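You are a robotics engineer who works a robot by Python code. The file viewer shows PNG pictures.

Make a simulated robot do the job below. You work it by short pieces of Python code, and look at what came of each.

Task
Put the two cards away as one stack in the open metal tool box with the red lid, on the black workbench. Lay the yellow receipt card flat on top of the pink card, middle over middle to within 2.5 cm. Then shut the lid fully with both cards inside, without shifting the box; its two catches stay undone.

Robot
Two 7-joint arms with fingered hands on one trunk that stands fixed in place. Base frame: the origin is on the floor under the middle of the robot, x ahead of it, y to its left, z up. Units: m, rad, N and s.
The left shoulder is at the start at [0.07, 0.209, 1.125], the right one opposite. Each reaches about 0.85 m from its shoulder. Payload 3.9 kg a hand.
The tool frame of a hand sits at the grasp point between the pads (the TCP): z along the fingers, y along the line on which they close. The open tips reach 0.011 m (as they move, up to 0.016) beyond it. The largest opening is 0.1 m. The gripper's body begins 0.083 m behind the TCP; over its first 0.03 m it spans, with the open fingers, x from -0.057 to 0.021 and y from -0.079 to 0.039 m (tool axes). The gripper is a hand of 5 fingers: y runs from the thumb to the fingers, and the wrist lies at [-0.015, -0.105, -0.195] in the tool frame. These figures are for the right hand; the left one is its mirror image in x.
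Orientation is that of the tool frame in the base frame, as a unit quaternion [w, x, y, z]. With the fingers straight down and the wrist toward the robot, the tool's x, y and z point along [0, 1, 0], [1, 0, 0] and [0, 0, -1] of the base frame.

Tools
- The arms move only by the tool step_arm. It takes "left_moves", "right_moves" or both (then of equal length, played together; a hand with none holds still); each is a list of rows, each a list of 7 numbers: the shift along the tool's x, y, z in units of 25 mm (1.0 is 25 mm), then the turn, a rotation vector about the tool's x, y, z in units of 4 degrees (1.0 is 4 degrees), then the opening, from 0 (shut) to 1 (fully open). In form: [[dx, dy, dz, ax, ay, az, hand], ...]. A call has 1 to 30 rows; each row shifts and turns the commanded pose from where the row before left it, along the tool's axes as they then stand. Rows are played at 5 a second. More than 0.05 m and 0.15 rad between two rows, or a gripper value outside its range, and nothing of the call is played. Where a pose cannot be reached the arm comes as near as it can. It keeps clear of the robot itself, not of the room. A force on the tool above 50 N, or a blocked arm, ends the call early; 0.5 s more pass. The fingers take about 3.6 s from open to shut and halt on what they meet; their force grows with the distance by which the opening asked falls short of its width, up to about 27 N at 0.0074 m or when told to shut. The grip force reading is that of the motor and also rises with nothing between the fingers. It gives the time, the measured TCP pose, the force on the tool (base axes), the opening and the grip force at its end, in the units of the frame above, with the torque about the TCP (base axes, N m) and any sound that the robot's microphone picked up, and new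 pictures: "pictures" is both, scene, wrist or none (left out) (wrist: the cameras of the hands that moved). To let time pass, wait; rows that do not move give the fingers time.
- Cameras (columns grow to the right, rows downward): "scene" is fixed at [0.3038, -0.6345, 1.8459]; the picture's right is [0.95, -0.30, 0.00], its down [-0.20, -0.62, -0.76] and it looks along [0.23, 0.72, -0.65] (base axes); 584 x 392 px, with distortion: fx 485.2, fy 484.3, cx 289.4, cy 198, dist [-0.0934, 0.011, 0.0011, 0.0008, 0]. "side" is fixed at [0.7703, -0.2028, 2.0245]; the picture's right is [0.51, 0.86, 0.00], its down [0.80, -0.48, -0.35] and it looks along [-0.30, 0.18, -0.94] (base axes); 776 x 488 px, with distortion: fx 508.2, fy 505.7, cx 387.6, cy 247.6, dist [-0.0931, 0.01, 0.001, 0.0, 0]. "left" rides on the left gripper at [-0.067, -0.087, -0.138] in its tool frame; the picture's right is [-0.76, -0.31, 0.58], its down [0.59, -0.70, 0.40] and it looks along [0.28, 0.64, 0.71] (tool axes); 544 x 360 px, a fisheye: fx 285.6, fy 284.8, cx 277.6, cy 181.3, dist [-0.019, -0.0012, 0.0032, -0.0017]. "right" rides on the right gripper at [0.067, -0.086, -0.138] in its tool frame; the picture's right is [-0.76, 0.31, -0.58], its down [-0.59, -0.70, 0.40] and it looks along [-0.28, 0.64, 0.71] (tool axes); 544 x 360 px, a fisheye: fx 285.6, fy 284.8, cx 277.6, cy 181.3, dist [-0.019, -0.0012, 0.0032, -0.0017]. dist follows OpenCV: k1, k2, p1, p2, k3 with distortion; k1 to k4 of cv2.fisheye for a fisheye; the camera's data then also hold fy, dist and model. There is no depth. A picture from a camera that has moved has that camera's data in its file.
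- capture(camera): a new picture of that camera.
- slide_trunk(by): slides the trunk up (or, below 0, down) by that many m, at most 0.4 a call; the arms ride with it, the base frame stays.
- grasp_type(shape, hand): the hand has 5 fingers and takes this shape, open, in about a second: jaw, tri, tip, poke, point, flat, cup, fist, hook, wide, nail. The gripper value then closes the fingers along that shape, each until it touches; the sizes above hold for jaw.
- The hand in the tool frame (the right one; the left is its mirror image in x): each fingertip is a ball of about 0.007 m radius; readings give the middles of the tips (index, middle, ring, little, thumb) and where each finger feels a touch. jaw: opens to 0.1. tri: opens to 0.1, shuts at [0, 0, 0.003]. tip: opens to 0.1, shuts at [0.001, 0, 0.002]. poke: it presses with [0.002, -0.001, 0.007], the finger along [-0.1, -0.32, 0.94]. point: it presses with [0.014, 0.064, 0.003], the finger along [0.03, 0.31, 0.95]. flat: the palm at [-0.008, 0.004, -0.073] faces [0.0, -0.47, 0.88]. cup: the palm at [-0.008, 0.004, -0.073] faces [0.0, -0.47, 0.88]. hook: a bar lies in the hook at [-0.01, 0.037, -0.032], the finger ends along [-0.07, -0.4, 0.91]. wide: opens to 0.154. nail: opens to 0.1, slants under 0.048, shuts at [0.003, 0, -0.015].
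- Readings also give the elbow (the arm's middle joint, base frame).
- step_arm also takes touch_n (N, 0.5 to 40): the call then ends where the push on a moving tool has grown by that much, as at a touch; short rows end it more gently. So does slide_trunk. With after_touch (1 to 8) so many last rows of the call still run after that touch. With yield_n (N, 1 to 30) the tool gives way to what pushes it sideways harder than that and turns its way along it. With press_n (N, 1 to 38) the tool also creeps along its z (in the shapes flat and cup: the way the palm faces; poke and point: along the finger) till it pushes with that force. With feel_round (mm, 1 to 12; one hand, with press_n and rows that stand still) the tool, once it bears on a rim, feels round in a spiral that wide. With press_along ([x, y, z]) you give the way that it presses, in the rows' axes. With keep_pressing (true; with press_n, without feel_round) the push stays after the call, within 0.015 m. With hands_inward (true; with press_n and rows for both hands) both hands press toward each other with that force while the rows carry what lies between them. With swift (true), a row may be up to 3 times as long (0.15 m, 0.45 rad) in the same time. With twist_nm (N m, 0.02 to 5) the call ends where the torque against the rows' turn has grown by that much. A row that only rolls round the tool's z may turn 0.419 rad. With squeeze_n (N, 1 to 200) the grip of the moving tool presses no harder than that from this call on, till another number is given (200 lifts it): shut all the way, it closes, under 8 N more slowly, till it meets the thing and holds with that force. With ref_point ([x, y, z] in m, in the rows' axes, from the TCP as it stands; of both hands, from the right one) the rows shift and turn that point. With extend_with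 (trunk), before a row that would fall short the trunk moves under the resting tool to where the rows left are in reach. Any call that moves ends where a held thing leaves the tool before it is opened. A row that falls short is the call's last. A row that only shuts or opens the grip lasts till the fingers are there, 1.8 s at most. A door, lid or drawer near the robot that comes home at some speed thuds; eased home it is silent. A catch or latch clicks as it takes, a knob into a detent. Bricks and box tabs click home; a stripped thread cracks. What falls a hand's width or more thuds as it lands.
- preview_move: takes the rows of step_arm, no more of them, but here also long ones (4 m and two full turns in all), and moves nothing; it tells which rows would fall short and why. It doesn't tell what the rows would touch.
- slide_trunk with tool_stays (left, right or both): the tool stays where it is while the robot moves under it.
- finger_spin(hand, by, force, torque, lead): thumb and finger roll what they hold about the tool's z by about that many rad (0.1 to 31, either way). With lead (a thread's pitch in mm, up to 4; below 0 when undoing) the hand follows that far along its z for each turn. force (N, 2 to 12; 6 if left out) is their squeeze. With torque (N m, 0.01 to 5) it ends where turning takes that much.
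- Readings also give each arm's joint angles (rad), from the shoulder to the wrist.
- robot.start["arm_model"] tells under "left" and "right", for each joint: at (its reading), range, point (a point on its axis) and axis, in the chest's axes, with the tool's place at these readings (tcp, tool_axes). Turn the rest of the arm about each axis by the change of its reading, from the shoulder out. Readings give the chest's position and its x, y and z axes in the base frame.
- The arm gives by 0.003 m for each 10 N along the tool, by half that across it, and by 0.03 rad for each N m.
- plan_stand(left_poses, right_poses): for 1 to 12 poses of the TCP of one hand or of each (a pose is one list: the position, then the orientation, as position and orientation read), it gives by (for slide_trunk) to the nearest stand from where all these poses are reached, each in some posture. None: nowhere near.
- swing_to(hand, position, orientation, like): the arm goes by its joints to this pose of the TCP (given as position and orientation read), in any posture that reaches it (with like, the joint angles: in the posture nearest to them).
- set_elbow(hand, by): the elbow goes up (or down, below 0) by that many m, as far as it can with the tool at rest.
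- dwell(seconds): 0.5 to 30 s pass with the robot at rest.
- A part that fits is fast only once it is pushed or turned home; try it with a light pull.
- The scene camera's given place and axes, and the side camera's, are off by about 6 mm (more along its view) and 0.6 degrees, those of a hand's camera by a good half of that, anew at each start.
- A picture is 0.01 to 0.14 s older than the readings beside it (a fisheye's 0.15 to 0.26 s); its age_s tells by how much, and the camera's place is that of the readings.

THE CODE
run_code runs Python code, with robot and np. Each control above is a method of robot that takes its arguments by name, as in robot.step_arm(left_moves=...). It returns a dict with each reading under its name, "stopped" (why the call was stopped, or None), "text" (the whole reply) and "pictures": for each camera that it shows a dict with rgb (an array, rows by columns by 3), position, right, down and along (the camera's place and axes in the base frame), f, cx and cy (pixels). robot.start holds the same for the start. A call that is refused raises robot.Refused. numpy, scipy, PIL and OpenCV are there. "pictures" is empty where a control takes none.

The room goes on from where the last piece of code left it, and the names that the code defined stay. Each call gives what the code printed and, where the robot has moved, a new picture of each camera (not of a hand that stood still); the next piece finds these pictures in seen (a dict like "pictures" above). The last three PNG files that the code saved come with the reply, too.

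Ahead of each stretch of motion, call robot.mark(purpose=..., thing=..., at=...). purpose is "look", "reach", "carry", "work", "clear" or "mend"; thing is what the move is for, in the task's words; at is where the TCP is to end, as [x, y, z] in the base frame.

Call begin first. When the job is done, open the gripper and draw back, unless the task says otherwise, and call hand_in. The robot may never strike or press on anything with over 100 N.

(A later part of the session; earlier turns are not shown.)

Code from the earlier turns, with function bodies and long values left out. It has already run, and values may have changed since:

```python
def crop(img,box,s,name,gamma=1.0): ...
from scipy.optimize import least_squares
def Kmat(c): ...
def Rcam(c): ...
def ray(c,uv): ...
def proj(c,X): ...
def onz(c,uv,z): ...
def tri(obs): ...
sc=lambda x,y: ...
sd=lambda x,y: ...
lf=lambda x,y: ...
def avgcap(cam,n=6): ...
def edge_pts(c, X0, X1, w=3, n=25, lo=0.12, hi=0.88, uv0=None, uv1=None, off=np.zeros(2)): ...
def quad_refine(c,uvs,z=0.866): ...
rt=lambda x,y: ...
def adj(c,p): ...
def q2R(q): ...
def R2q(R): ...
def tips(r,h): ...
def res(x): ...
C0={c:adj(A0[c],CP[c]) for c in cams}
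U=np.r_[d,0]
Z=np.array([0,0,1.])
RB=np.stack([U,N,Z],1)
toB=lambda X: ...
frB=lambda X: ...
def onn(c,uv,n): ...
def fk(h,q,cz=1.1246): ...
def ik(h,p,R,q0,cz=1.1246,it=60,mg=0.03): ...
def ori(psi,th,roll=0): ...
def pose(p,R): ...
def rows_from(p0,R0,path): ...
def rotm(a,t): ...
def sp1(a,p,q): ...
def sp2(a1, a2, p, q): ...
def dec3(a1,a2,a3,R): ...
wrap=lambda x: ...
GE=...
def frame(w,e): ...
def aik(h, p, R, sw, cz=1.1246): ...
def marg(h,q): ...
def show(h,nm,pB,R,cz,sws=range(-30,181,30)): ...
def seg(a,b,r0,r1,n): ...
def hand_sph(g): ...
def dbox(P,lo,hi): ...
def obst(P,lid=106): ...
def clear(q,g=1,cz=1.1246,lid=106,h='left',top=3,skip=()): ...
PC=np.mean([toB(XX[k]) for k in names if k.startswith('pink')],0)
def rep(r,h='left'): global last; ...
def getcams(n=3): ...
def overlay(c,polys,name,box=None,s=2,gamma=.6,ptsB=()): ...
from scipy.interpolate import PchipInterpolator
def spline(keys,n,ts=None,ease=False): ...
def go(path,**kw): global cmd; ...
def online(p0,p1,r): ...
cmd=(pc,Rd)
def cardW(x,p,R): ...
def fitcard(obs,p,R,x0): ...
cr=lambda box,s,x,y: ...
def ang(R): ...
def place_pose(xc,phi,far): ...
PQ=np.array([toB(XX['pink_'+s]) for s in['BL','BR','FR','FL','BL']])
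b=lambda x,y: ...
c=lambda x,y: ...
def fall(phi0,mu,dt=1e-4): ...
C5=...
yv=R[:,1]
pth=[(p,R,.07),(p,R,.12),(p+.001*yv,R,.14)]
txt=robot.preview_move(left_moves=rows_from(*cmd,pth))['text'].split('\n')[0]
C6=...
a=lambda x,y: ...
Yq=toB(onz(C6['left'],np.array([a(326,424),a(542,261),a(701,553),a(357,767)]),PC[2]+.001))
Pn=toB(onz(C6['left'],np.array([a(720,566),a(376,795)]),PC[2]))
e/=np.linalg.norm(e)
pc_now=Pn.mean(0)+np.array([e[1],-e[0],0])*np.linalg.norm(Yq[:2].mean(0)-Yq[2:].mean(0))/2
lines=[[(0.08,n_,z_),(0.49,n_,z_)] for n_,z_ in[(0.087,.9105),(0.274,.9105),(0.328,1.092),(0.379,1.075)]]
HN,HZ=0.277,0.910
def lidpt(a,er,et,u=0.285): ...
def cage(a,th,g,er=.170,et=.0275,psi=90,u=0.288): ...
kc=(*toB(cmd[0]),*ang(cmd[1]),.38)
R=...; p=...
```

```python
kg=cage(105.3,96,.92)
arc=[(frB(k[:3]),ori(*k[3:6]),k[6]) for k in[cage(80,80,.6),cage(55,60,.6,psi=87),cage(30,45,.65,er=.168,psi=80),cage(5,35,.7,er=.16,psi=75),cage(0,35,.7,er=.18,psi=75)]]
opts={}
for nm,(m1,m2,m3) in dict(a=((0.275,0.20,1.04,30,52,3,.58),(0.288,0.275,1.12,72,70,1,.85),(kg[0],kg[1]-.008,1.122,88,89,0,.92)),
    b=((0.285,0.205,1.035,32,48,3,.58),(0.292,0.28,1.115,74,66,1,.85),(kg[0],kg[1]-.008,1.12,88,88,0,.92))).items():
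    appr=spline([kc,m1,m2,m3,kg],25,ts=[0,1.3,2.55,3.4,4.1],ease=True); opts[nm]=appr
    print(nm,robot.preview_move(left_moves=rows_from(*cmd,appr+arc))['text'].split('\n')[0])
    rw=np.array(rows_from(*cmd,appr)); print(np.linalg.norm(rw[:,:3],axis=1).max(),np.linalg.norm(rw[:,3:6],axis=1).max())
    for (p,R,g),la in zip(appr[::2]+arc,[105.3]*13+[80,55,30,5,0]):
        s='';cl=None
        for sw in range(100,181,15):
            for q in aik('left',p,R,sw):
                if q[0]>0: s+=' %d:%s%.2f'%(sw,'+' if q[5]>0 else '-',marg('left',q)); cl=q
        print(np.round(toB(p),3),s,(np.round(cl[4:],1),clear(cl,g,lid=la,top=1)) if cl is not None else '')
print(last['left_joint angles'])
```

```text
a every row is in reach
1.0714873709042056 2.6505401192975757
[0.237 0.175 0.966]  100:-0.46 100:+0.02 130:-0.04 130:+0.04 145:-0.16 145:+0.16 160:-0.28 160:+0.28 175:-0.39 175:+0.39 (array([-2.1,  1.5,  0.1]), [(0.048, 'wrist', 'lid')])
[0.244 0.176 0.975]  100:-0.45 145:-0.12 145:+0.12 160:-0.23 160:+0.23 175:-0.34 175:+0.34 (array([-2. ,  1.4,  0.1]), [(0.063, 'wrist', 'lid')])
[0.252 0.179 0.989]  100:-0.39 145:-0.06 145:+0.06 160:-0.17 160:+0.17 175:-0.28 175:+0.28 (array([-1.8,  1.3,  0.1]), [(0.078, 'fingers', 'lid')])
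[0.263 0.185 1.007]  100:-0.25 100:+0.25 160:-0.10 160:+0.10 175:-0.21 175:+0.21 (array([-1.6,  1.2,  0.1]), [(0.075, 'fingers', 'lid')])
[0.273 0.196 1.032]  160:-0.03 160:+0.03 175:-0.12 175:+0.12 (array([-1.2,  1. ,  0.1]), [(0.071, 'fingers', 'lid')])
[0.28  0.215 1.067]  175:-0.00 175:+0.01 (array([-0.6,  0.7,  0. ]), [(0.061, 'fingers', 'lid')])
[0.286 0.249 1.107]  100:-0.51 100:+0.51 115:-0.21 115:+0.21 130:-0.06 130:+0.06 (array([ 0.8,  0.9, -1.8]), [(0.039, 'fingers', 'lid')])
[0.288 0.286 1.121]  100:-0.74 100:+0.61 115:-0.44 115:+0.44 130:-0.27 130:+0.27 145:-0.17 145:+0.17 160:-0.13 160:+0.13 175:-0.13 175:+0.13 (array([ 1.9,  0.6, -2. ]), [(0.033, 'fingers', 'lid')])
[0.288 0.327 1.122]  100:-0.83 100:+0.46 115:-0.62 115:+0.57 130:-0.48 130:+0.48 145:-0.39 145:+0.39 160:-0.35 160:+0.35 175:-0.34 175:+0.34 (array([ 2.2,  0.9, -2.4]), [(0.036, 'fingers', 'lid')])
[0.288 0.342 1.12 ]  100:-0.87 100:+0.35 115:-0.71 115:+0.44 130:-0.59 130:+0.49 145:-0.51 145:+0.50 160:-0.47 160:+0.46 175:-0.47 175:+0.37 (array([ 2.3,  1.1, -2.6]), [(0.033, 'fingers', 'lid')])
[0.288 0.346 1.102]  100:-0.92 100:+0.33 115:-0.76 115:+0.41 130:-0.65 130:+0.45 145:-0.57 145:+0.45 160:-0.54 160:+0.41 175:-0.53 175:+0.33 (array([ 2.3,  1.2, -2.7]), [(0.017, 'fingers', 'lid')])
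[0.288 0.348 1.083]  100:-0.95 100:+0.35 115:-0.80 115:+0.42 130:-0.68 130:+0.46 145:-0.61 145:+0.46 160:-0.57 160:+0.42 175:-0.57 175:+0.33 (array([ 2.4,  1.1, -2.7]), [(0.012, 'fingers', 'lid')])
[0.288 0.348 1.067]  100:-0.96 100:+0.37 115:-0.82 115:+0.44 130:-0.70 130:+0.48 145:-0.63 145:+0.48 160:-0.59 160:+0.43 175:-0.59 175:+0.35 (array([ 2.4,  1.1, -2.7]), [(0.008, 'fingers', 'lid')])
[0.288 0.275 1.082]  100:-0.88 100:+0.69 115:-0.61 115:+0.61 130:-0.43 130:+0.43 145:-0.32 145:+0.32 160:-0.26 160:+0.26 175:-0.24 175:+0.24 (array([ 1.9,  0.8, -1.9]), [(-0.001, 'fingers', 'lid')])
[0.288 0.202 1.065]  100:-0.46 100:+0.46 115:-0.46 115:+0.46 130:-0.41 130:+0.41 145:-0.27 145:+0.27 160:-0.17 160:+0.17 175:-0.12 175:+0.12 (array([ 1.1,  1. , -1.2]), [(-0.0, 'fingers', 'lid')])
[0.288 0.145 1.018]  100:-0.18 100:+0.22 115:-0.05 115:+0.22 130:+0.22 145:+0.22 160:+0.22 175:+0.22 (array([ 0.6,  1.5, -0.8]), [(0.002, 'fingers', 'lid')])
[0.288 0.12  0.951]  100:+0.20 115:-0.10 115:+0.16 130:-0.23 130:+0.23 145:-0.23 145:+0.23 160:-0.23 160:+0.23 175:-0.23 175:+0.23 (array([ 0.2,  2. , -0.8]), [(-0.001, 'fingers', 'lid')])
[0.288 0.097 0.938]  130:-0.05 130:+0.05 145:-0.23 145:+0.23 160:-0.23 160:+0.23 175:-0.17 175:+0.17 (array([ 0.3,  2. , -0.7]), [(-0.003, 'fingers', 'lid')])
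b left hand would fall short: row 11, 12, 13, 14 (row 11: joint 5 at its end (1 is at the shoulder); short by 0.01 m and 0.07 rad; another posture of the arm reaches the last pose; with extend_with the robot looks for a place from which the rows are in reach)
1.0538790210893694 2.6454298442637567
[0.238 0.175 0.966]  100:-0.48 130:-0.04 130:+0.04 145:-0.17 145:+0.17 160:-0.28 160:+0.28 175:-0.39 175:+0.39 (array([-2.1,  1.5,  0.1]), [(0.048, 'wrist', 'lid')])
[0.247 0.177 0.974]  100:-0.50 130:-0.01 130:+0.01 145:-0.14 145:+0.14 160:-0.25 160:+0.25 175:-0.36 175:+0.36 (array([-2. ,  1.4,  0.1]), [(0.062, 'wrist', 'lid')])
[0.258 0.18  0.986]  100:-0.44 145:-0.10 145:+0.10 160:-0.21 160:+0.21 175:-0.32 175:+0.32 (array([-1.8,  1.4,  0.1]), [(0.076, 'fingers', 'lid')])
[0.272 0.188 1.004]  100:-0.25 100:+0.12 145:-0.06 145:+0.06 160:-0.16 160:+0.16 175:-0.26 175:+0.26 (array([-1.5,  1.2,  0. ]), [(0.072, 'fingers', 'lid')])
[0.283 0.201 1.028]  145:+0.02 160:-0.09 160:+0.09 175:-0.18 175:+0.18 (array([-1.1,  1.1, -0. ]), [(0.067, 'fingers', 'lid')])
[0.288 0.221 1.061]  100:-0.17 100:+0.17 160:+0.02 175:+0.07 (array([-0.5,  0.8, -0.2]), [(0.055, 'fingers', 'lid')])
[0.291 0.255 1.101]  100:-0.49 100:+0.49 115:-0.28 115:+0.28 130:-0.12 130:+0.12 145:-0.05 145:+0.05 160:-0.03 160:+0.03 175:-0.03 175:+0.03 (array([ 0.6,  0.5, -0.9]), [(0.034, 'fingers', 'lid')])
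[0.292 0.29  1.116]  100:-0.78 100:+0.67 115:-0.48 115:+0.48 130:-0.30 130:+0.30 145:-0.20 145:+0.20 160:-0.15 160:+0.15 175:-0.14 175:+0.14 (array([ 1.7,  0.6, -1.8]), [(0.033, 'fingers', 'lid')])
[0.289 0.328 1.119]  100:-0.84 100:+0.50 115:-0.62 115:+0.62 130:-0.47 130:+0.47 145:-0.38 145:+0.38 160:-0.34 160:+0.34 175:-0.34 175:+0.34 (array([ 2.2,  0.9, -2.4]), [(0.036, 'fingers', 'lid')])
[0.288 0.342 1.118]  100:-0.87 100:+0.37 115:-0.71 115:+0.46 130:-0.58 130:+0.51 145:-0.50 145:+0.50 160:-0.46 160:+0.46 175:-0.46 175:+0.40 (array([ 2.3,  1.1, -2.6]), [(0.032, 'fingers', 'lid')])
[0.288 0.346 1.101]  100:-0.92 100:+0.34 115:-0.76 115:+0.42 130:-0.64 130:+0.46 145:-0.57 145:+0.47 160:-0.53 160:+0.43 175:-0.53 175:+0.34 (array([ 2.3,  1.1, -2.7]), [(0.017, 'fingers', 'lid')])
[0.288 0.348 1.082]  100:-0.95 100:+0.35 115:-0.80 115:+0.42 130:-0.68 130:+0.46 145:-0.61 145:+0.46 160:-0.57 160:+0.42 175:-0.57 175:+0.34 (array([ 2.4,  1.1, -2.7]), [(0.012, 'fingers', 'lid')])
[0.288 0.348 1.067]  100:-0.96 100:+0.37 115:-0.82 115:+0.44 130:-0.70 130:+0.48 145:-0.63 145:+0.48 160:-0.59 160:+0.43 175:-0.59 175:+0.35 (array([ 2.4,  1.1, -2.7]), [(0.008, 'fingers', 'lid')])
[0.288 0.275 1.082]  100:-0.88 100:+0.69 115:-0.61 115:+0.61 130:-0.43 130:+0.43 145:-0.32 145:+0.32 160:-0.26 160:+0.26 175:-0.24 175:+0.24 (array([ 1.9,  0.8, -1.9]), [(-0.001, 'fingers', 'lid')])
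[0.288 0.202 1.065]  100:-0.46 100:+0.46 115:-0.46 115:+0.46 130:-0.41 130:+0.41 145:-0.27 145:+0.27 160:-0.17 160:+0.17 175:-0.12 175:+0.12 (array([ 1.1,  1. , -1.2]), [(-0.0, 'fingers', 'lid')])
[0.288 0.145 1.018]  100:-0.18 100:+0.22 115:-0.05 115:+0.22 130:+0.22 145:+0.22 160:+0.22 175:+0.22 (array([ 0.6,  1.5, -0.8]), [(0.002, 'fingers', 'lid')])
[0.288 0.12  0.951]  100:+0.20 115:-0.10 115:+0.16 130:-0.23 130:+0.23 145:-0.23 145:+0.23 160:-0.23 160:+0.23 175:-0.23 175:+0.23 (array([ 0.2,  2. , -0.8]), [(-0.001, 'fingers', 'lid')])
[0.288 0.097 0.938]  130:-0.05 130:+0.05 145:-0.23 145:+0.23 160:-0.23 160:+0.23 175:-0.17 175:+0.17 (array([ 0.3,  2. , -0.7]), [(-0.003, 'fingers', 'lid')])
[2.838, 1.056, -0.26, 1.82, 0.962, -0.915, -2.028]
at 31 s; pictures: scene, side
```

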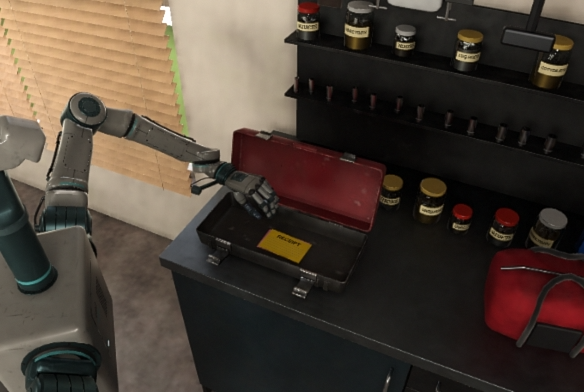

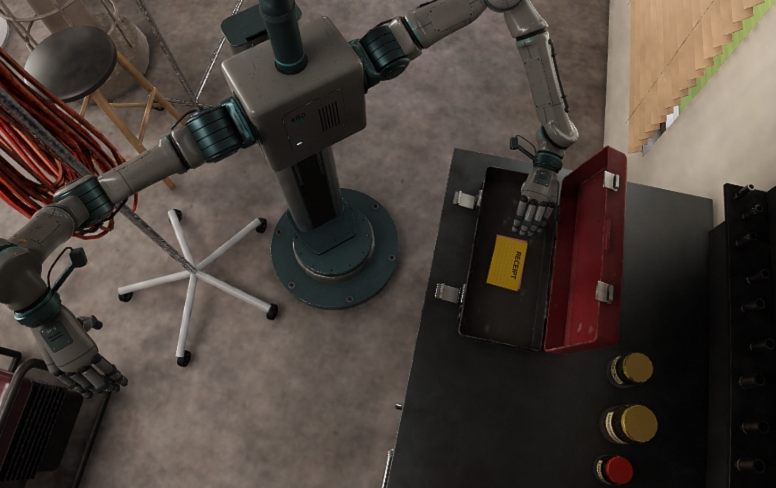

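```python
for s_,d_,l_ in[((655,180),(897,421),(322,438)),((790,210),(885,572),(403,301))]:
    print('lip',toB(tri([(C0['scene'],cr((185,115),6,*s_)),(C0['side'],cr((430,135),5,*d_)),(C0['left'],cr((250,10),4,*l_))])[0]))
UL=0.300
kg=cage(105.3,96,.92,u=UL)
arc=[(frB(k[:3]),ori(*k[3:6]),k[6]) for k in[cage(80,80,.6,u=UL),cage(55,60,.6,psi=87,u=UL),cage(30,45,.65,er=.168,psi=80,u=UL+.004),cage(5,35,.7,er=.16,psi=75,u=UL+.006),cage(0,35,.7,er=.18,psi=75,u=UL+.006)]]
qa=np.array(last['left_joint angles']); ktop=(kg[0],kg[1]-.008,1.125,88,92,0,.92)
qb=[q for q in aik('left',frB(ktop[:3]),ori(*ktop[3:6]),120) if q[5]>0 and q[0]>0][0]; print(qb)
for t in np.linspace(0,1,9):
    q=qa+(qb-qa)*t; x_,R_,_,_=fk('left',q); print(round(t,2),toB(x_),np.round(ang(R_)),clear(q,.38+.54*t,top=1))
opts={}
for nm,(m1,m2,m3) in dict(c=((0.285,0.205,1.045,18,60,3,.58),(0.30,0.28,1.128,58,78,1,.85),(kg[0],kg[1]-.006,1.124,85,92,0,.92)),
    d=((0.285,0.205,1.045,20,65,3,.58),(0.30,0.28,1.128,58,83,1,.85),(kg[0],kg[1]-.006,1.124,85,94,0,.92))).items():
    appr=spline([kc,m1,m2,m3,kg],26,ts=[0,1.2,2.45,3.4,4.1],ease=True); opts[nm]=appr
    print(nm,robot.preview_move(left_moves=rows_from(*cmd,appr+arc[1:]))['text'].split('\n')[0])
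    rw=np.array(rows_from(*cmd,appr)); print(np.linalg.norm(rw[:,:3],axis=1).max(),np.linalg.norm(rw[:,3:6],axis=1).max())
    for (p,R,g),la in zip(appr[1::2]+arc,[105.3]*13+[80,55,30,5,0]):
        s='';cl=None
        for sw in range(85,161,15):
            for q in aik('left',p,R,sw):
                if q[0]>0 and q[6]<0: s+=' %d:%+.1f/%.2f'%(sw,q[5],marg('left',q)); cl=q
        print(np.round(toB(p),3),s,clear(cl,g,lid=la,top=1) if cl is not None else '')
```

```text
lip [0.2503 0.3346 1.0964]
lip [0.3178 0.3326 1.0998]
[ 2.2615  0.5884  0.8562  0.9627  1.1961  1.5982 -2.6035]
0.0 [0.2362 0.1791 0.9614] [-8. 52.  2.] [(0.036, 'wrist', 'lid')]
0.12 [0.2556 0.2671 0.9869] [ 7. 57.  8.] [(-0.004, 'fingers', 'lid')]
0.25 [0.2658 0.3408 1.0232] [22. 58. 13.] [(-0.035, 'fingers', 'lid')]
0.38 [0.2694 0.3948 1.0628] [36. 58. 15.] [(-0.024, 'thumb', 'lid')]
0.5 [0.2695 0.4268 1.098 ] [50. 59. 15.] [(0.005, 'thumb', 'lid')]
0.62 [0.2695 0.4364 1.1223] [62. 62. 12.] [(0.026, 'thumb', 'lid')]
0.75 [0.2729 0.4244 1.1331] [72. 69.  8.] [(0.029, 'thumb', 'lid')]
0.88 [0.2826 0.3918 1.132 ] [81. 78.  3.] [(0.023, 'thumb', 'lid')]
1.0 [0.2999 0.3404 1.1249] [88. 92. -0.] [(0.036, 'fingers', 'lid')]
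c every row is in reach
1.0589718507248393 2.3978602107785427
[0.242 0.176 0.972]  85:-0.7/0.36 100:-0.7/0.29 130:-0.8/0.04 145:-1.0/0.16 160:-1.2/0.27 [(0.05, 'wrist', 'lid')]
[0.251 0.179 0.984]  85:-0.7/0.37 100:-0.6/0.11 130:-0.7/0.01 145:-0.9/0.12 160:-1.1/0.23 [(0.06, 'wrist', 'lid')]
[0.264 0.185 1.001]  85:-0.6/0.33 145:-0.8/0.07 160:-1.0/0.17 [(0.075, 'fingers', 'lid')]
[0.277 0.195 1.024]  85:-0.5/0.07 145:-0.6/0.02 160:-0.8/0.10 [(0.07, 'fingers', 'lid')]
[0.287 0.21  1.054]  160:-0.5/0.02 [(0.06, 'fingers', 'lid')]
[0.295 0.237 1.095]  85:+1.1/0.16 100:+0.8/0.31 115:+0.6/0.07 [(0.042, 'fingers', 'lid')]
[0.3   0.27  1.126]  85:+1.5/0.20 100:+1.3/0.35 115:+1.0/0.31 130:+0.8/0.16 145:+0.6/0.09 160:+0.4/0.07 [(0.035, 'fingers', 'lid')]
[0.3   0.305 1.128]  85:+1.7/0.21 100:+1.5/0.34 115:+1.3/0.44 130:+1.2/0.37 145:+1.0/0.29 160:+0.8/0.25 [(0.036, 'fingers', 'lid')]
[0.3   0.336 1.125]  85:+1.9/0.18 100:+1.7/0.29 115:+1.5/0.37 130:+1.4/0.41 145:+1.3/0.41 160:+1.1/0.37 [(0.037, 'fingers', 'lid')]
[0.3   0.344 1.12 ]  85:+1.9/0.17 100:+1.8/0.27 115:+1.6/0.34 130:+1.5/0.37 145:+1.4/0.37 160:+1.3/0.33 [(0.031, 'fingers', 'lid')]
[0.3   0.347 1.101]  85:+1.9/0.20 100:+1.8/0.29 115:+1.6/0.36 130:+1.5/0.40 145:+1.4/0.40 160:+1.3/0.36 [(0.016, 'fingers', 'lid')]
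[0.3   0.348 1.082]  85:+1.9/0.23 100:+1.8/0.33 115:+1.6/0.40 130:+1.5/0.43 145:+1.4/0.43 160:+1.3/0.39 [(0.011, 'fingers', 'lid')]
[0.3   0.348 1.067]  85:+1.9/0.26 100:+1.7/0.36 115:+1.6/0.43 130:+1.5/0.46 145:+1.3/0.46 160:+1.2/0.42 [(0.008, 'fingers', 'lid')]
[0.3   0.275 1.082]  85:+2.1/0.48 100:+1.9/0.68 115:+1.7/0.65 130:+1.5/0.46 145:+1.3/0.35 160:+1.1/0.29 [(-0.001, 'fingers', 'lid')]
[0.3   0.202 1.065]  85:+2.4/0.46 100:+2.2/0.50 115:+2.0/0.50 130:+1.8/0.45 145:+1.5/0.30 160:+1.3/0.20 [(-0.0, 'fingers', 'lid')]
[0.304 0.145 1.018]  85:+2.5/0.27 100:+2.5/0.27 115:+2.3/0.27 130:+2.2/0.27 145:+1.9/0.27 160:+1.7/0.27 [(0.002, 'fingers', 'lid')]
[0.306 0.12  0.951]  85:+2.5/0.29 100:+2.6/0.21 115:-2.7/0.07 115:+2.7/0.19 130:-2.6/0.21 130:+2.6/0.29 145:-2.4/0.28 145:+2.4/0.29 160:-2.2/0.29 160:+2.2/0.29 [(-0.001, 'fingers', 'lid')]
[0.306 0.097 0.938]  85:+2.7/0.16 130:-2.7/0.11 130:+2.7/0.11 145:-2.5/0.28 145:+2.5/0.28 160:-2.2/0.28 160:+2.2/0.28 [(-0.003, 'fingers', 'lid')]
d every row is in reach
1.0589718507248396 2.2421897801920774
[0.242 0.176 0.972]  85:-0.7/0.37 100:-0.6/0.28 130:-0.8/0.03 145:-1.0/0.15 160:-1.2/0.26 [(0.052, 'wrist', 'lid')]
[0.251 0.179 0.984]  85:-0.7/0.38 100:-0.5/0.08 145:-0.9/0.10 160:-1.1/0.21 [(0.065, 'wrist', 'lid')]
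[0.264 0.185 1.001]  85:-0.6/0.31 145:-0.7/0.05 160:-0.9/0.15 [(0.075, 'fingers', 'lid')]
[0.277 0.195 1.024]  145:-0.5/0.00 160:-0.7/0.08 [(0.069, 'fingers', 'lid')]
[0.287 0.21  1.054]  100:+0.6/0.03 160:-0.4/0.01 [(0.058, 'fingers', 'lid')]
[0.295 0.237 1.095]  85:+1.2/0.08 100:+1.0/0.21 115:+0.8/0.15 130:+0.5/0.04 145:+0.3/0.00 160:-0.2/0.01 [(0.04, 'fingers', 'lid')]
[0.3   0.27  1.126]  85:+1.6/0.11 100:+1.3/0.24 115:+1.1/0.32 130:+0.9/0.21 145:+0.7/0.14 160:+0.6/0.12 [(0.031, 'fingers', 'lid')]
[0.3   0.305 1.128]  85:+1.8/0.13 100:+1.6/0.26 115:+1.4/0.34 130:+1.2/0.37 145:+1.1/0.33 160:+0.9/0.27 [(0.032, 'fingers', 'lid')]
[0.3   0.336 1.125]  85:+1.9/0.13 100:+1.7/0.24 115:+1.6/0.31 130:+1.4/0.34 145:+1.3/0.33 160:+1.2/0.28 [(0.034, 'fingers', 'lid')]
[0.3   0.344 1.12 ]  85:+1.9/0.14 100:+1.8/0.23 115:+1.6/0.30 130:+1.5/0.33 145:+1.4/0.33 160:+1.3/0.29 [(0.03, 'fingers', 'lid')]
[0.3   0.347 1.101]  85:+1.9/0.18 100:+1.8/0.28 115:+1.6/0.34 130:+1.5/0.38 145:+1.4/0.37 160:+1.3/0.34 [(0.016, 'fingers', 'lid')]
[0.3   0.348 1.082]  85:+1.9/0.22 100:+1.8/0.32 115:+1.6/0.39 130:+1.5/0.42 145:+1.4/0.42 160:+1.3/0.38 [(0.011, 'fingers', 'lid')]
[0.3   0.348 1.067]  85:+1.9/0.26 100:+1.7/0.36 115:+1.6/0.43 130:+1.5/0.46 145:+1.3/0.46 160:+1.2/0.42 [(0.008, 'fingers', 'lid')]
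[0.3   0.275 1.082]  85:+2.1/0.48 100:+1.9/0.68 115:+1.7/0.65 130:+1.5/0.46 145:+1.3/0.35 160:+1.1/0.29 [(-0.001, 'fingers', 'lid')]
[0.3   0.202 1.065]  85:+2.4/0.46 100:+2.2/0.50 115:+2.0/0.50 130:+1.8/0.45 145:+1.5/0.30 160:+1.3/0.20 [(-0.0, 'fingers', 'lid')]
[0.304 0.145 1.018]  85:+2.5/0.27 100:+2.5/0.27 115:+2.3/0.27 130:+2.2/0.27 145:+1.9/0.27 160:+1.7/0.27 [(0.002, 'fingers', 'lid')]
[0.306 0.12  0.951]  85:+2.5/0.29 100:+2.6/0.21 115:-2.7/0.07 115:+2.7/0.19 130:-2.6/0.21 130:+2.6/0.29 145:-2.4/0.28 145:+2.4/0.29 160:-2.2/0.29 160:+2.2/0.29 [(-0.001, 'fingers', 'lid')]
[0.306 0.097 0.938]  85:+2.7/0.16 130:-2.7/0.11 130:+2.7/0.11 145:-2.5/0.28 145:+2.5/0.28 160:-2.2/0.28 160:+2.2/0.28 [(-0.003, 'fingers', 'lid')]
at 31 s; pictures: scene, side
```

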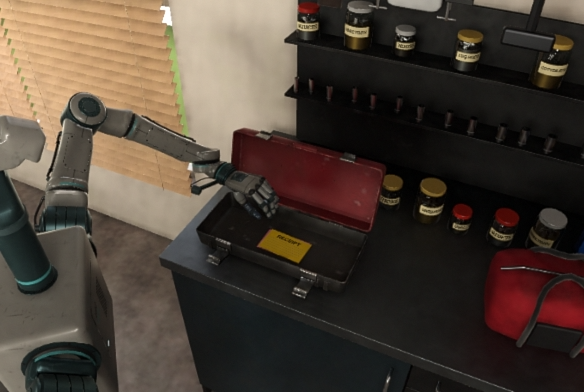

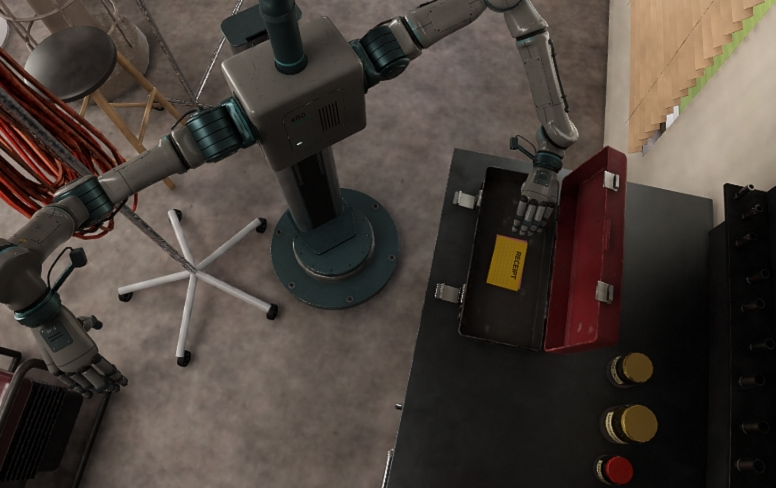

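```python
kg=cage(105.3,96,.94,et=.030,u=UL)
appr=spline([kc,(0.295,0.212,1.045,10,62,4,.58),(0.308,0.295,1.13,44,78,3,.85),(kg[0],kg[1]-.003,1.124,83,92,0,.94),kg],27,ts=[0,1.1,2.3,3.55,4.25],ease=True)
txt=robot.preview_move(left_moves=rows_from(*cmd,appr+arc[1:2]+arc[3:]))['text'].split('\n')[0]; print(txt)
rw=np.array(rows_from(*cmd,appr)); mr=np.linalg.norm(rw[:,3:6],axis=1).max(); print(np.linalg.norm(rw[:,:3],axis=1).max(),mr)
cls=[]
for (p,R,g) in appr:
    qs=[q for sw in(100,120,150) for q in aik('left',p,R,sw)]; cls.append(clear(qs[0],g,lid=105.3,top=1)[0][0])
print(cls)
if txt.startswith('every') and mr<2.14 and min(cls[:21])>.025 and min(cls)>.006:
    robot.mark(purpose='reach',thing='red lid',at=[float(v) for v in appr[-1][0]])
    r=go(appr)
```

```text
every row is in reach
1.1643269620936734 2.3410052694684196
[0.044, 0.046, 0.049, 0.053, 0.059, 0.066, 0.069, 0.065, 0.059, 0.051, 0.04, 0.032, 0.034, 0.037, 0.039, 0.041, 0.041, 0.041, 0.039, 0.037, 0.033, 0.026, 0.019, 0.016, 0.014, 0.012, 0.01]
at 31 s; pictures: scene, side
```

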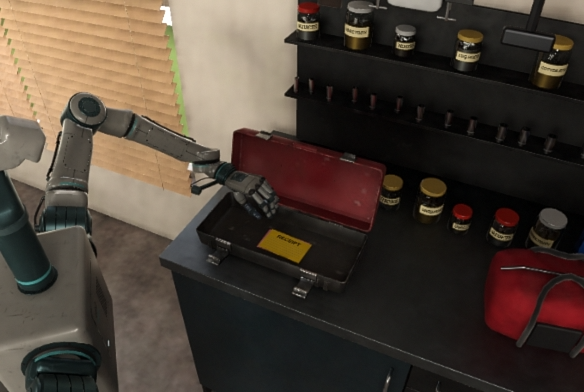

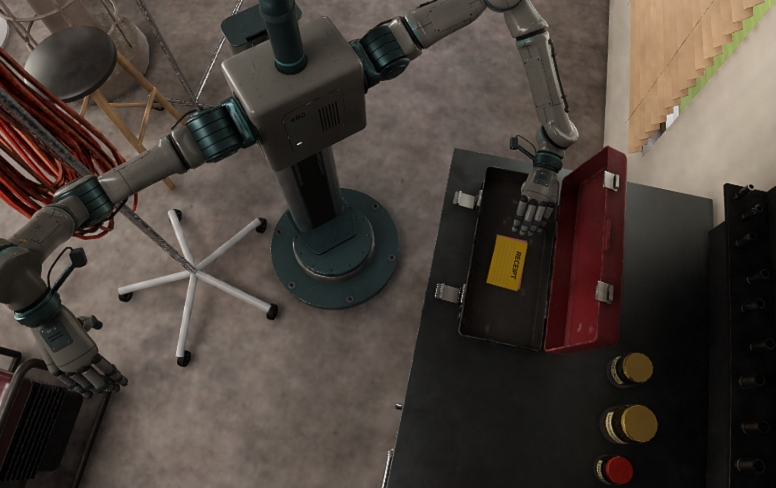

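```python
appr=spline([kc,(0.295,0.212,1.045,10,62,4,.58),(0.308,0.295,1.13,44,78,3,.85),(kg[0],kg[1]-.003,1.124,83,92,0,.94),kg],22,ts=[0,1.1,2.3,3.55,4.5])
txt=robot.preview_move(left_moves=rows_from(*cmd,appr+arc))['text'].split('\n')[0]; print(txt)
rw=np.array(rows_from(*cmd,appr)); mr=np.linalg.norm(rw[:,3:6],axis=1).max(); print(np.linalg.norm(rw[:,:3],axis=1).max(),mr)
if txt.startswith('every') and mr<2.14:
    robot.mark(purpose='reach',thing='red lid',at=[float(v) for v in appr[-1][0]])
    r=go(appr)
```

```text
every row is in reach
0.9918115995412382 2.0587962670132076
t 36.1 stop None tcpB [0.3046 0.3578 1.0582] psi 89.8 th 97.5 xz 0.006
 F_B [ 0.8401 -0.3069 -0.8   ] M_B [ 0.0137 -0.0145  0.03  ] w 0.0951 ff 0.0 q [2.117, -0.117, -0.812, 0.81, 0.866, -1.241, 0.75] elb [ 0.1549 -0.0314  1.2558] chest [0.0005, 0.0003, 1.123]
 tipsB [[0.3113, 0.4091, 1.0499], [0.2935, 0.4108, 1.0482], [0.2765, 0.4122, 1.0513], [0.2621, 0.4113, 1.0718], [0.3048, 0.3026, 1.062]]
 other {"left joints allow a turn about the tool's z of": [1.222, -0.349]}
at 36 s; pictures: scene, left, side
```

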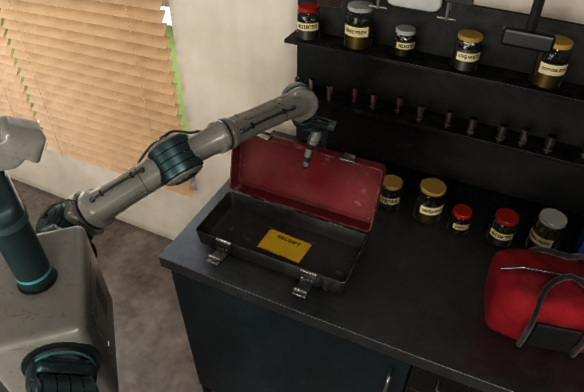

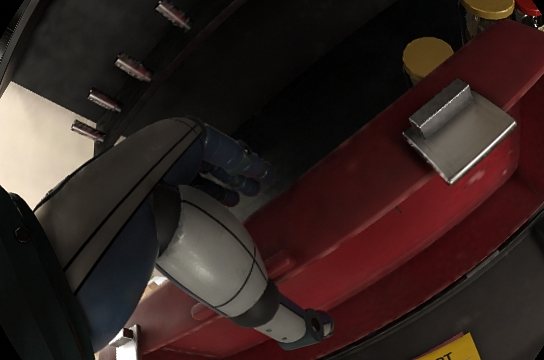

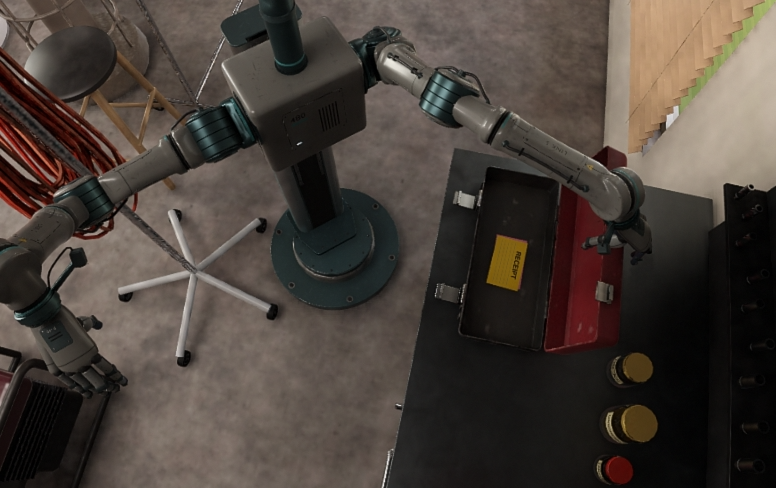

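```python
def meas(): return np.array(last['left_position']),q2R(last['left_orientation'])
cmd=meas(); C7,raw7=getcams()
def lidlines(a): return [[lidpt(a,er,et,0.075),lidpt(a,er,et,.28),lidpt(a,er,et,.495)] for er,et in[(.191,0),(.187,.053)]]
overlay(C7['left'],lidlines(105.3),'a.png',box=(130,0,544,360),s=3,ptsB=toB(tips(last,'left')))
# a, er, et, psi, th, g
b=toB(cmd[0]); an=ang(cmd[1]); d=b-[0,HN,HZ]; a0=np.radians(105.3)
er0=-d[1]*np.cos(a0)+d[2]*np.sin(a0); et0=d[1]*np.sin(a0)+d[2]*np.cos(a0); print(er0,et0,an)
def arcpath(keys,n,ts,ease=.6):
    s=np.arange(1,n+1)/n; s=s-ease*np.sin(2*np.pi*s)/(2*np.pi)
    V=PchipInterpolator(np.array(ts)/ts[-1],np.array(keys,float))(s)
    return [(frB(lidpt(v[0],v[1],v[2],v[6])),ori(v[3],v[4]),float(v[5])) for v in V]
keys=[(105.3,er0,et0,an[0],an[1],.94,b[0]),(80,.168,.0275,90,80,.62,.304),(55,.168,.0275,87,60,.6,.304),(30,.167,.0275,80,45,.65,.304),(6,.16,.0275,75,35,.7,.306),(0,.18,.0275,75,35,.7,.306)]
pth=arcpath(keys,30,[0,1,2,3,4,4.5],0)
print(robot.preview_move(left_moves=rows_from(*cmd,pth))['text'].split('\n')[0])
for (p,R,g) in pth[2::3]:
    s=''
    for sw in range(130,226,15):
        for q in aik('left',p,R,sw):
            if q[0]>0 and q[5]<0: s+=' %d:%+.1f/%.2f'%(sw,q[5],marg('left',q))
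    print(np.round(toB(p),3),s)
```

```text
0.16427271852328795 0.0388462152660617 [89.8269 97.536   0.324 ]
every row is in reach
[0.304 0.32  1.074]  130:-1.4/0.61 145:-1.3/0.52 160:-1.1/0.48 175:-1.0/0.47 190:-0.9/0.38 205:-0.9/0.23 220:-0.9/0.10
[0.304 0.283 1.08 ]  130:-1.5/0.50 145:-1.3/0.39 160:-1.1/0.33 175:-0.9/0.31 190:-0.7/0.30 205:-0.7/0.12
[0.304 0.249 1.078]  130:-1.6/0.45 145:-1.3/0.32 160:-1.1/0.24 175:-0.9/0.21 190:-0.7/0.21 205:-0.5/0.04
[0.304 0.217 1.069]  130:-1.7/0.45 145:-1.5/0.31 160:-1.2/0.22 175:-1.0/0.16 190:-0.8/0.14
[0.304 0.187 1.054]  130:-1.9/0.34 145:-1.6/0.32 160:-1.4/0.24 175:-1.2/0.17 190:-0.9/0.12
[0.304 0.161 1.034]  130:-2.0/0.13 145:-1.8/0.09 160:-1.6/0.06 175:-1.3/0.03 190:-1.1/0.01
[0.304 0.14  1.008] 
[0.305 0.127 0.977]  130:-2.4/0.05 145:-2.2/0.13 160:-2.0/0.17 175:-1.8/0.20 190:-1.6/0.02
[0.306 0.12  0.952]  130:-2.6/0.21 145:-2.4/0.28 160:-2.2/0.28 175:-1.9/0.22
[0.306 0.097 0.938]  130:-2.7/0.11 145:-2.5/0.28 160:-2.2/0.28 175:-2.0/0.15
at 36 s; pictures: scene, side, a.png
```

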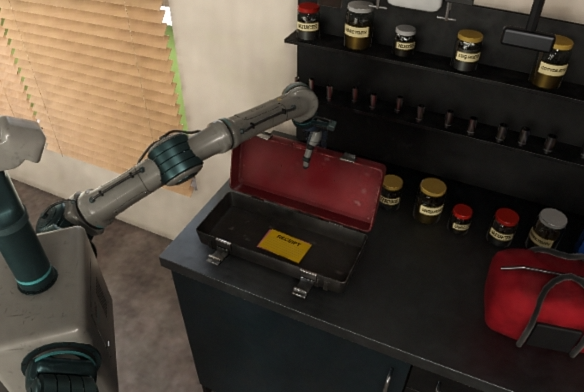

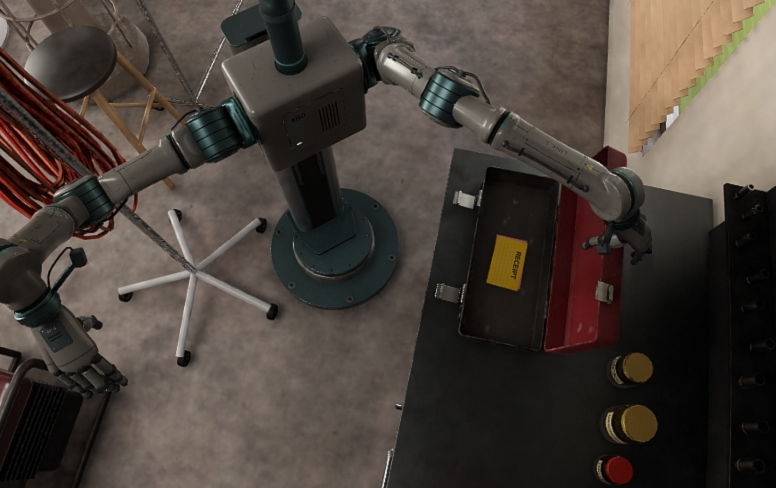

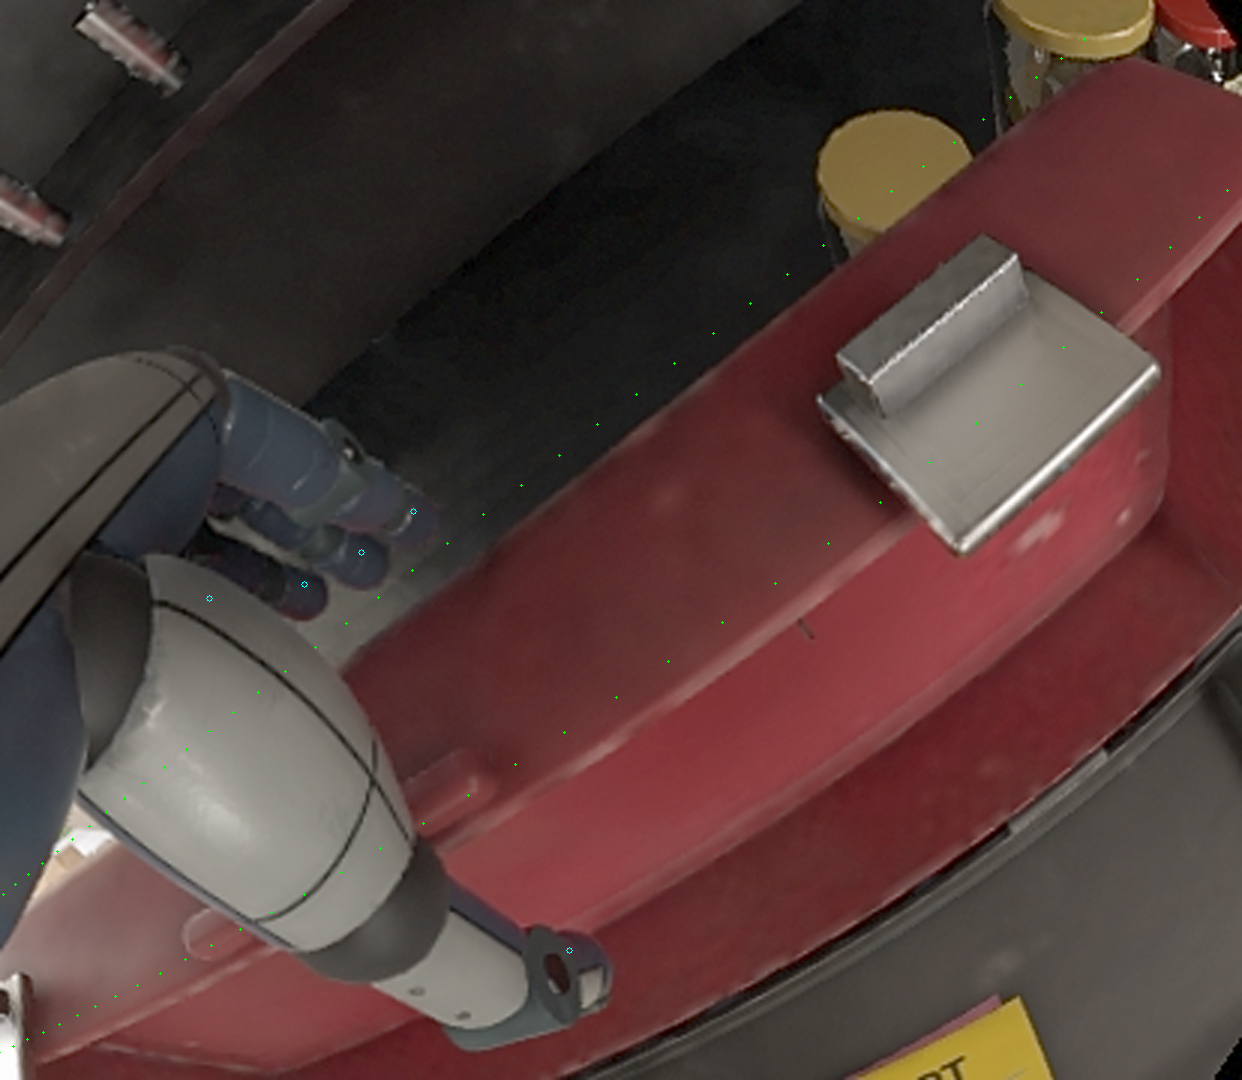

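```python
def fitline(obs,x0):
    def f(x):
        out=[]
        for c,uv in obs:
            o=toB(c['position']); d=ray(c,uv)@RB; nn=np.array([-d[2],d[1]]); L=np.linalg.norm(nn); nn/=L
            dist=np.linalg.norm(x-o[1:])/L
            out.append(((x-o[1:])@nn)/np.hypot(.0012,.6*dist/c['f']))
        return out
    s=least_squares(f,x0); return s.x,np.round(s.fun,1)
w=lambda x,y:cr((130,0),3,x,y); s6=lambda x,y:cr((185,115),6,x,y); d5=lambda x,y:cr((430,135),5,x,y); l4=lambda x,y:cr((250,10),4,x,y)
print('rim',fitline([(C7['left'],w(610,745)),(C7['left'],w(790,615)),(C7['left'],w(110,1025)),(C0['scene'],s6(700,201)),(C0['scene'],s6(860,244)),(C0['side'],d5(879,350)),(C0['side'],d5(860,640)),(C0['left'],l4(285,552)),(C0['left'],l4(455,258))],[.327,1.094]))
print('top',fitline([(C7['left'],w(500,547)),(C7['left'],w(700,381)),(C0['scene'],s6(600,139)),(C0['side'],d5(977,400)),(C0['side'],d5(964,660)),(C0['left'],l4(240,505)),(C0['left'],l4(335,350))],[.378,1.076]))
print('box front',fitline([(C0['scene'],s6(400,808)),(C0['scene'],s6(600,882)),(C0['side'],d5(226,480)),(C0['side'],d5(200,640)),(C0['left'],l4(968,770)),(C0['left'],l4(922,880)),(C6['left'],cr((230,160),4,800,128)),(C6['left'],cr((230,160),4,950,215)),(C5['left'],cr((230,160),4,900,122))],[.087,.9105]))
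D=np.abs(C7['side']['rgb'].astype(float)-C0['side']['rgb']).max(2)
crop(np.clip(np.dstack([D]*3)*5,0,255).astype(np.uint8),(430,135,670,365),4,'a.png')
```

```text
rim (array([0.3217, 1.0992]), array([ 0.9,  0.5,  0.9,  0.7,  0.7, -1.5, -1.6, -0.2, -0.9]))
top (array([0.3722, 1.0778]), array([ 2.4,  1.3, -0.3, -1.5, -1.6, -1. , -1. ]))
box front (array([0.088, 0.912]), array([-0.8, -0.4,  0.7,  0.4,  0.5,  0.4, -0.3, -0.7,  0.1]))
at 36 s; pictures: a.png
```

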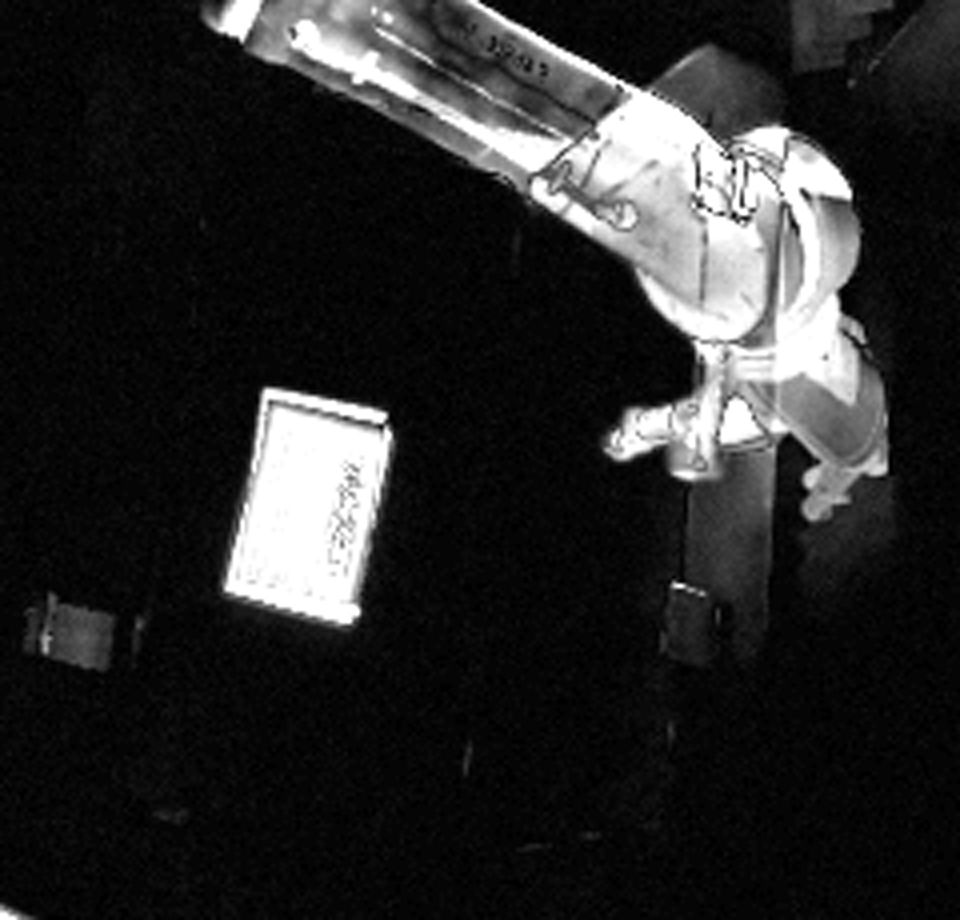

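```python
HN,HZ=0.276,0.912
rg0=GE['left'][3].copy()
def aik_free(p,R,sw):
    GE['left'][3][4:]=[[-4,4]]*3
    try: return aik('left',p,R,sw,1.123)
    finally: GE['left'][3][:]=rg0
def table(pth,sws=range(70,221,25)):
    for (p,R,g) in pth:
        s=''
        for sw in sws:
            for q in aik_free(p,R,sw):
                if q[0]>0 and q[5]<0: s+=' |%d: %.2f %.2f %.1f'%(sw,*q[4:])
        print(np.round(toB(p)[1:],3),s)
table(pth[2::3])
print()
for psi,th,u in[(90,35,.304),(90,45,.304),(100,45,.304),(90,45,.345),(100,50,.345),(90,55,.304)]:
    print(psi,th,u); table([(frB((u,.12,.95)),ori(psi,th),0),(frB((u,.10,.94)),ori(psi,th),0)])
```

```text
[0.32  1.074]  |70: -1.61 -2.12 1.8 |95: -1.38 -1.84 1.8 |120: -1.14 -1.55 1.7 |145: -0.86 -1.26 1.6 |170: -0.47 -1.03 1.3 |195: 0.05 -0.91 1.0 |220: 0.66 -0.94 0.7
[0.283 1.08 ]  |70: -1.66 -2.26 2.0 |95: -1.48 -1.95 2.0 |120: -1.30 -1.60 1.9 |145: -1.10 -1.26 1.8 |170: -0.79 -0.94 1.6 |195: -0.28 -0.72 1.3
[0.249 1.078]  |70: -1.74 -2.39 2.2 |95: -1.58 -2.07 2.2 |120: -1.46 -1.71 2.2 |145: -1.32 -1.33 2.1 |170: -1.11 -0.96 2.0 |195: -0.73 -0.63 1.7
[0.217 1.069]  |70: -1.88 -2.49 2.3 |95: -1.70 -2.21 2.4 |120: -1.59 -1.85 2.4 |145: -1.50 -1.46 2.4 |170: -1.39 -1.07 2.4 |195: -1.20 -0.67 2.2
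[0.187 1.054]  |70: -2.03 -2.54 2.3 |95: -1.80 -2.35 2.6 |120: -1.68 -2.02 2.6 |145: -1.61 -1.64 2.7 |170: -1.55 -1.24 2.7 |195: -1.48 -0.83 2.7
[0.161 1.034]  |70: -2.26 -2.50 2.3 |95: -1.93 -2.44 2.7 |120: -1.78 -2.17 2.8 |145: -1.70 -1.81 2.9 |170: -1.66 -1.42 3.0 |195: -1.63 -1.02 3.0
[0.14  1.008]  |70: -2.50 -2.44 2.3 |95: -2.06 -2.52 2.8 |120: -1.84 -2.34 3.0 |145: -1.74 -2.01 -3.1 |170: -1.69 -1.64 -3.1 |195: -1.67 -1.24 -3.0
[0.127 0.977]  |70: -2.77 -2.34 2.4 |95: -2.24 -2.58 2.9 |120: -1.88 -2.53 -3.0 |145: -1.74 -2.25 -2.9 |170: -1.68 -1.88 -2.8
[0.12  0.952]  |70: -2.90 -2.31 2.4 |95: -2.31 -2.61 3.0 |120: -1.87 -2.65 -2.9 |145: -1.71 -2.38 -2.7 |170: -1.64 -2.01 -2.7
[0.097 0.938]  |70: -2.83 -2.45 2.5 |95: -2.10 -2.86 -3.1 |120: -1.61 -2.90 -2.6 |145: -1.57 -2.50 -2.6 |170: -1.54 -2.07 -2.6

90 35 0.304
[0.12 0.95]  |145: -1.24 -2.57 -2.6 |170: -1.28 -2.05 -2.7
[0.1  0.94]  |145: -1.13 -2.65 -2.5 |170: -1.21 -2.08 -2.7
90 45 0.304
[0.12 0.95]  |120: -1.34 -2.75 -2.7 |145: -1.39 -2.23 -2.9 |170: -1.37 -1.78 -3.0
[0.1  0.94]  |120: -1.14 -2.93 -2.5 |145: -1.31 -2.29 -2.8 |170: -1.31 -1.81 -2.9
100 45 0.304
[0.12 0.95]  |145: -1.14 -2.36 -2.8 |170: -1.13 -1.86 -3.0
[0.1  0.94]  |145: -1.06 -2.40 -2.7 |170: -1.08 -1.89 -2.9
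90 45 0.345
[0.12 0.95]  |120: -1.40 -2.67 -2.9 |145: -1.39 -2.20 -3.0 |170: -1.33 -1.76 -3.0
[0.1  0.94]  |120: -1.26 -2.79 -2.7 |145: -1.32 -2.25 -2.9 |170: -1.28 -1.79 -3.0
100 50 0.345
[0.12 0.95]  |120: -1.11 -2.76 -2.7 |145: -1.18 -2.20 -3.0 |170: -1.11 -1.75 3.1
[0.1  0.94]  |120: -0.97 -2.88 -2.6 |145: -1.12 -2.24 -2.9 |170: -1.07 -1.78 -3.1
90 55 0.304
[0.12 0.95]  |95: -1.44 -2.90 -3.0 |120: -1.47 -2.41 -3.1 |145: -1.45 -1.96 -3.1 |170: -1.41 -1.52 3.1
[0.1  0.94]  |120: -1.39 -2.49 -2.9 |145: -1.39 -2.01 -3.0 |170: -1.36 -1.56 -3.1
at 36 s; pictures: none, as the robot has not moved
```

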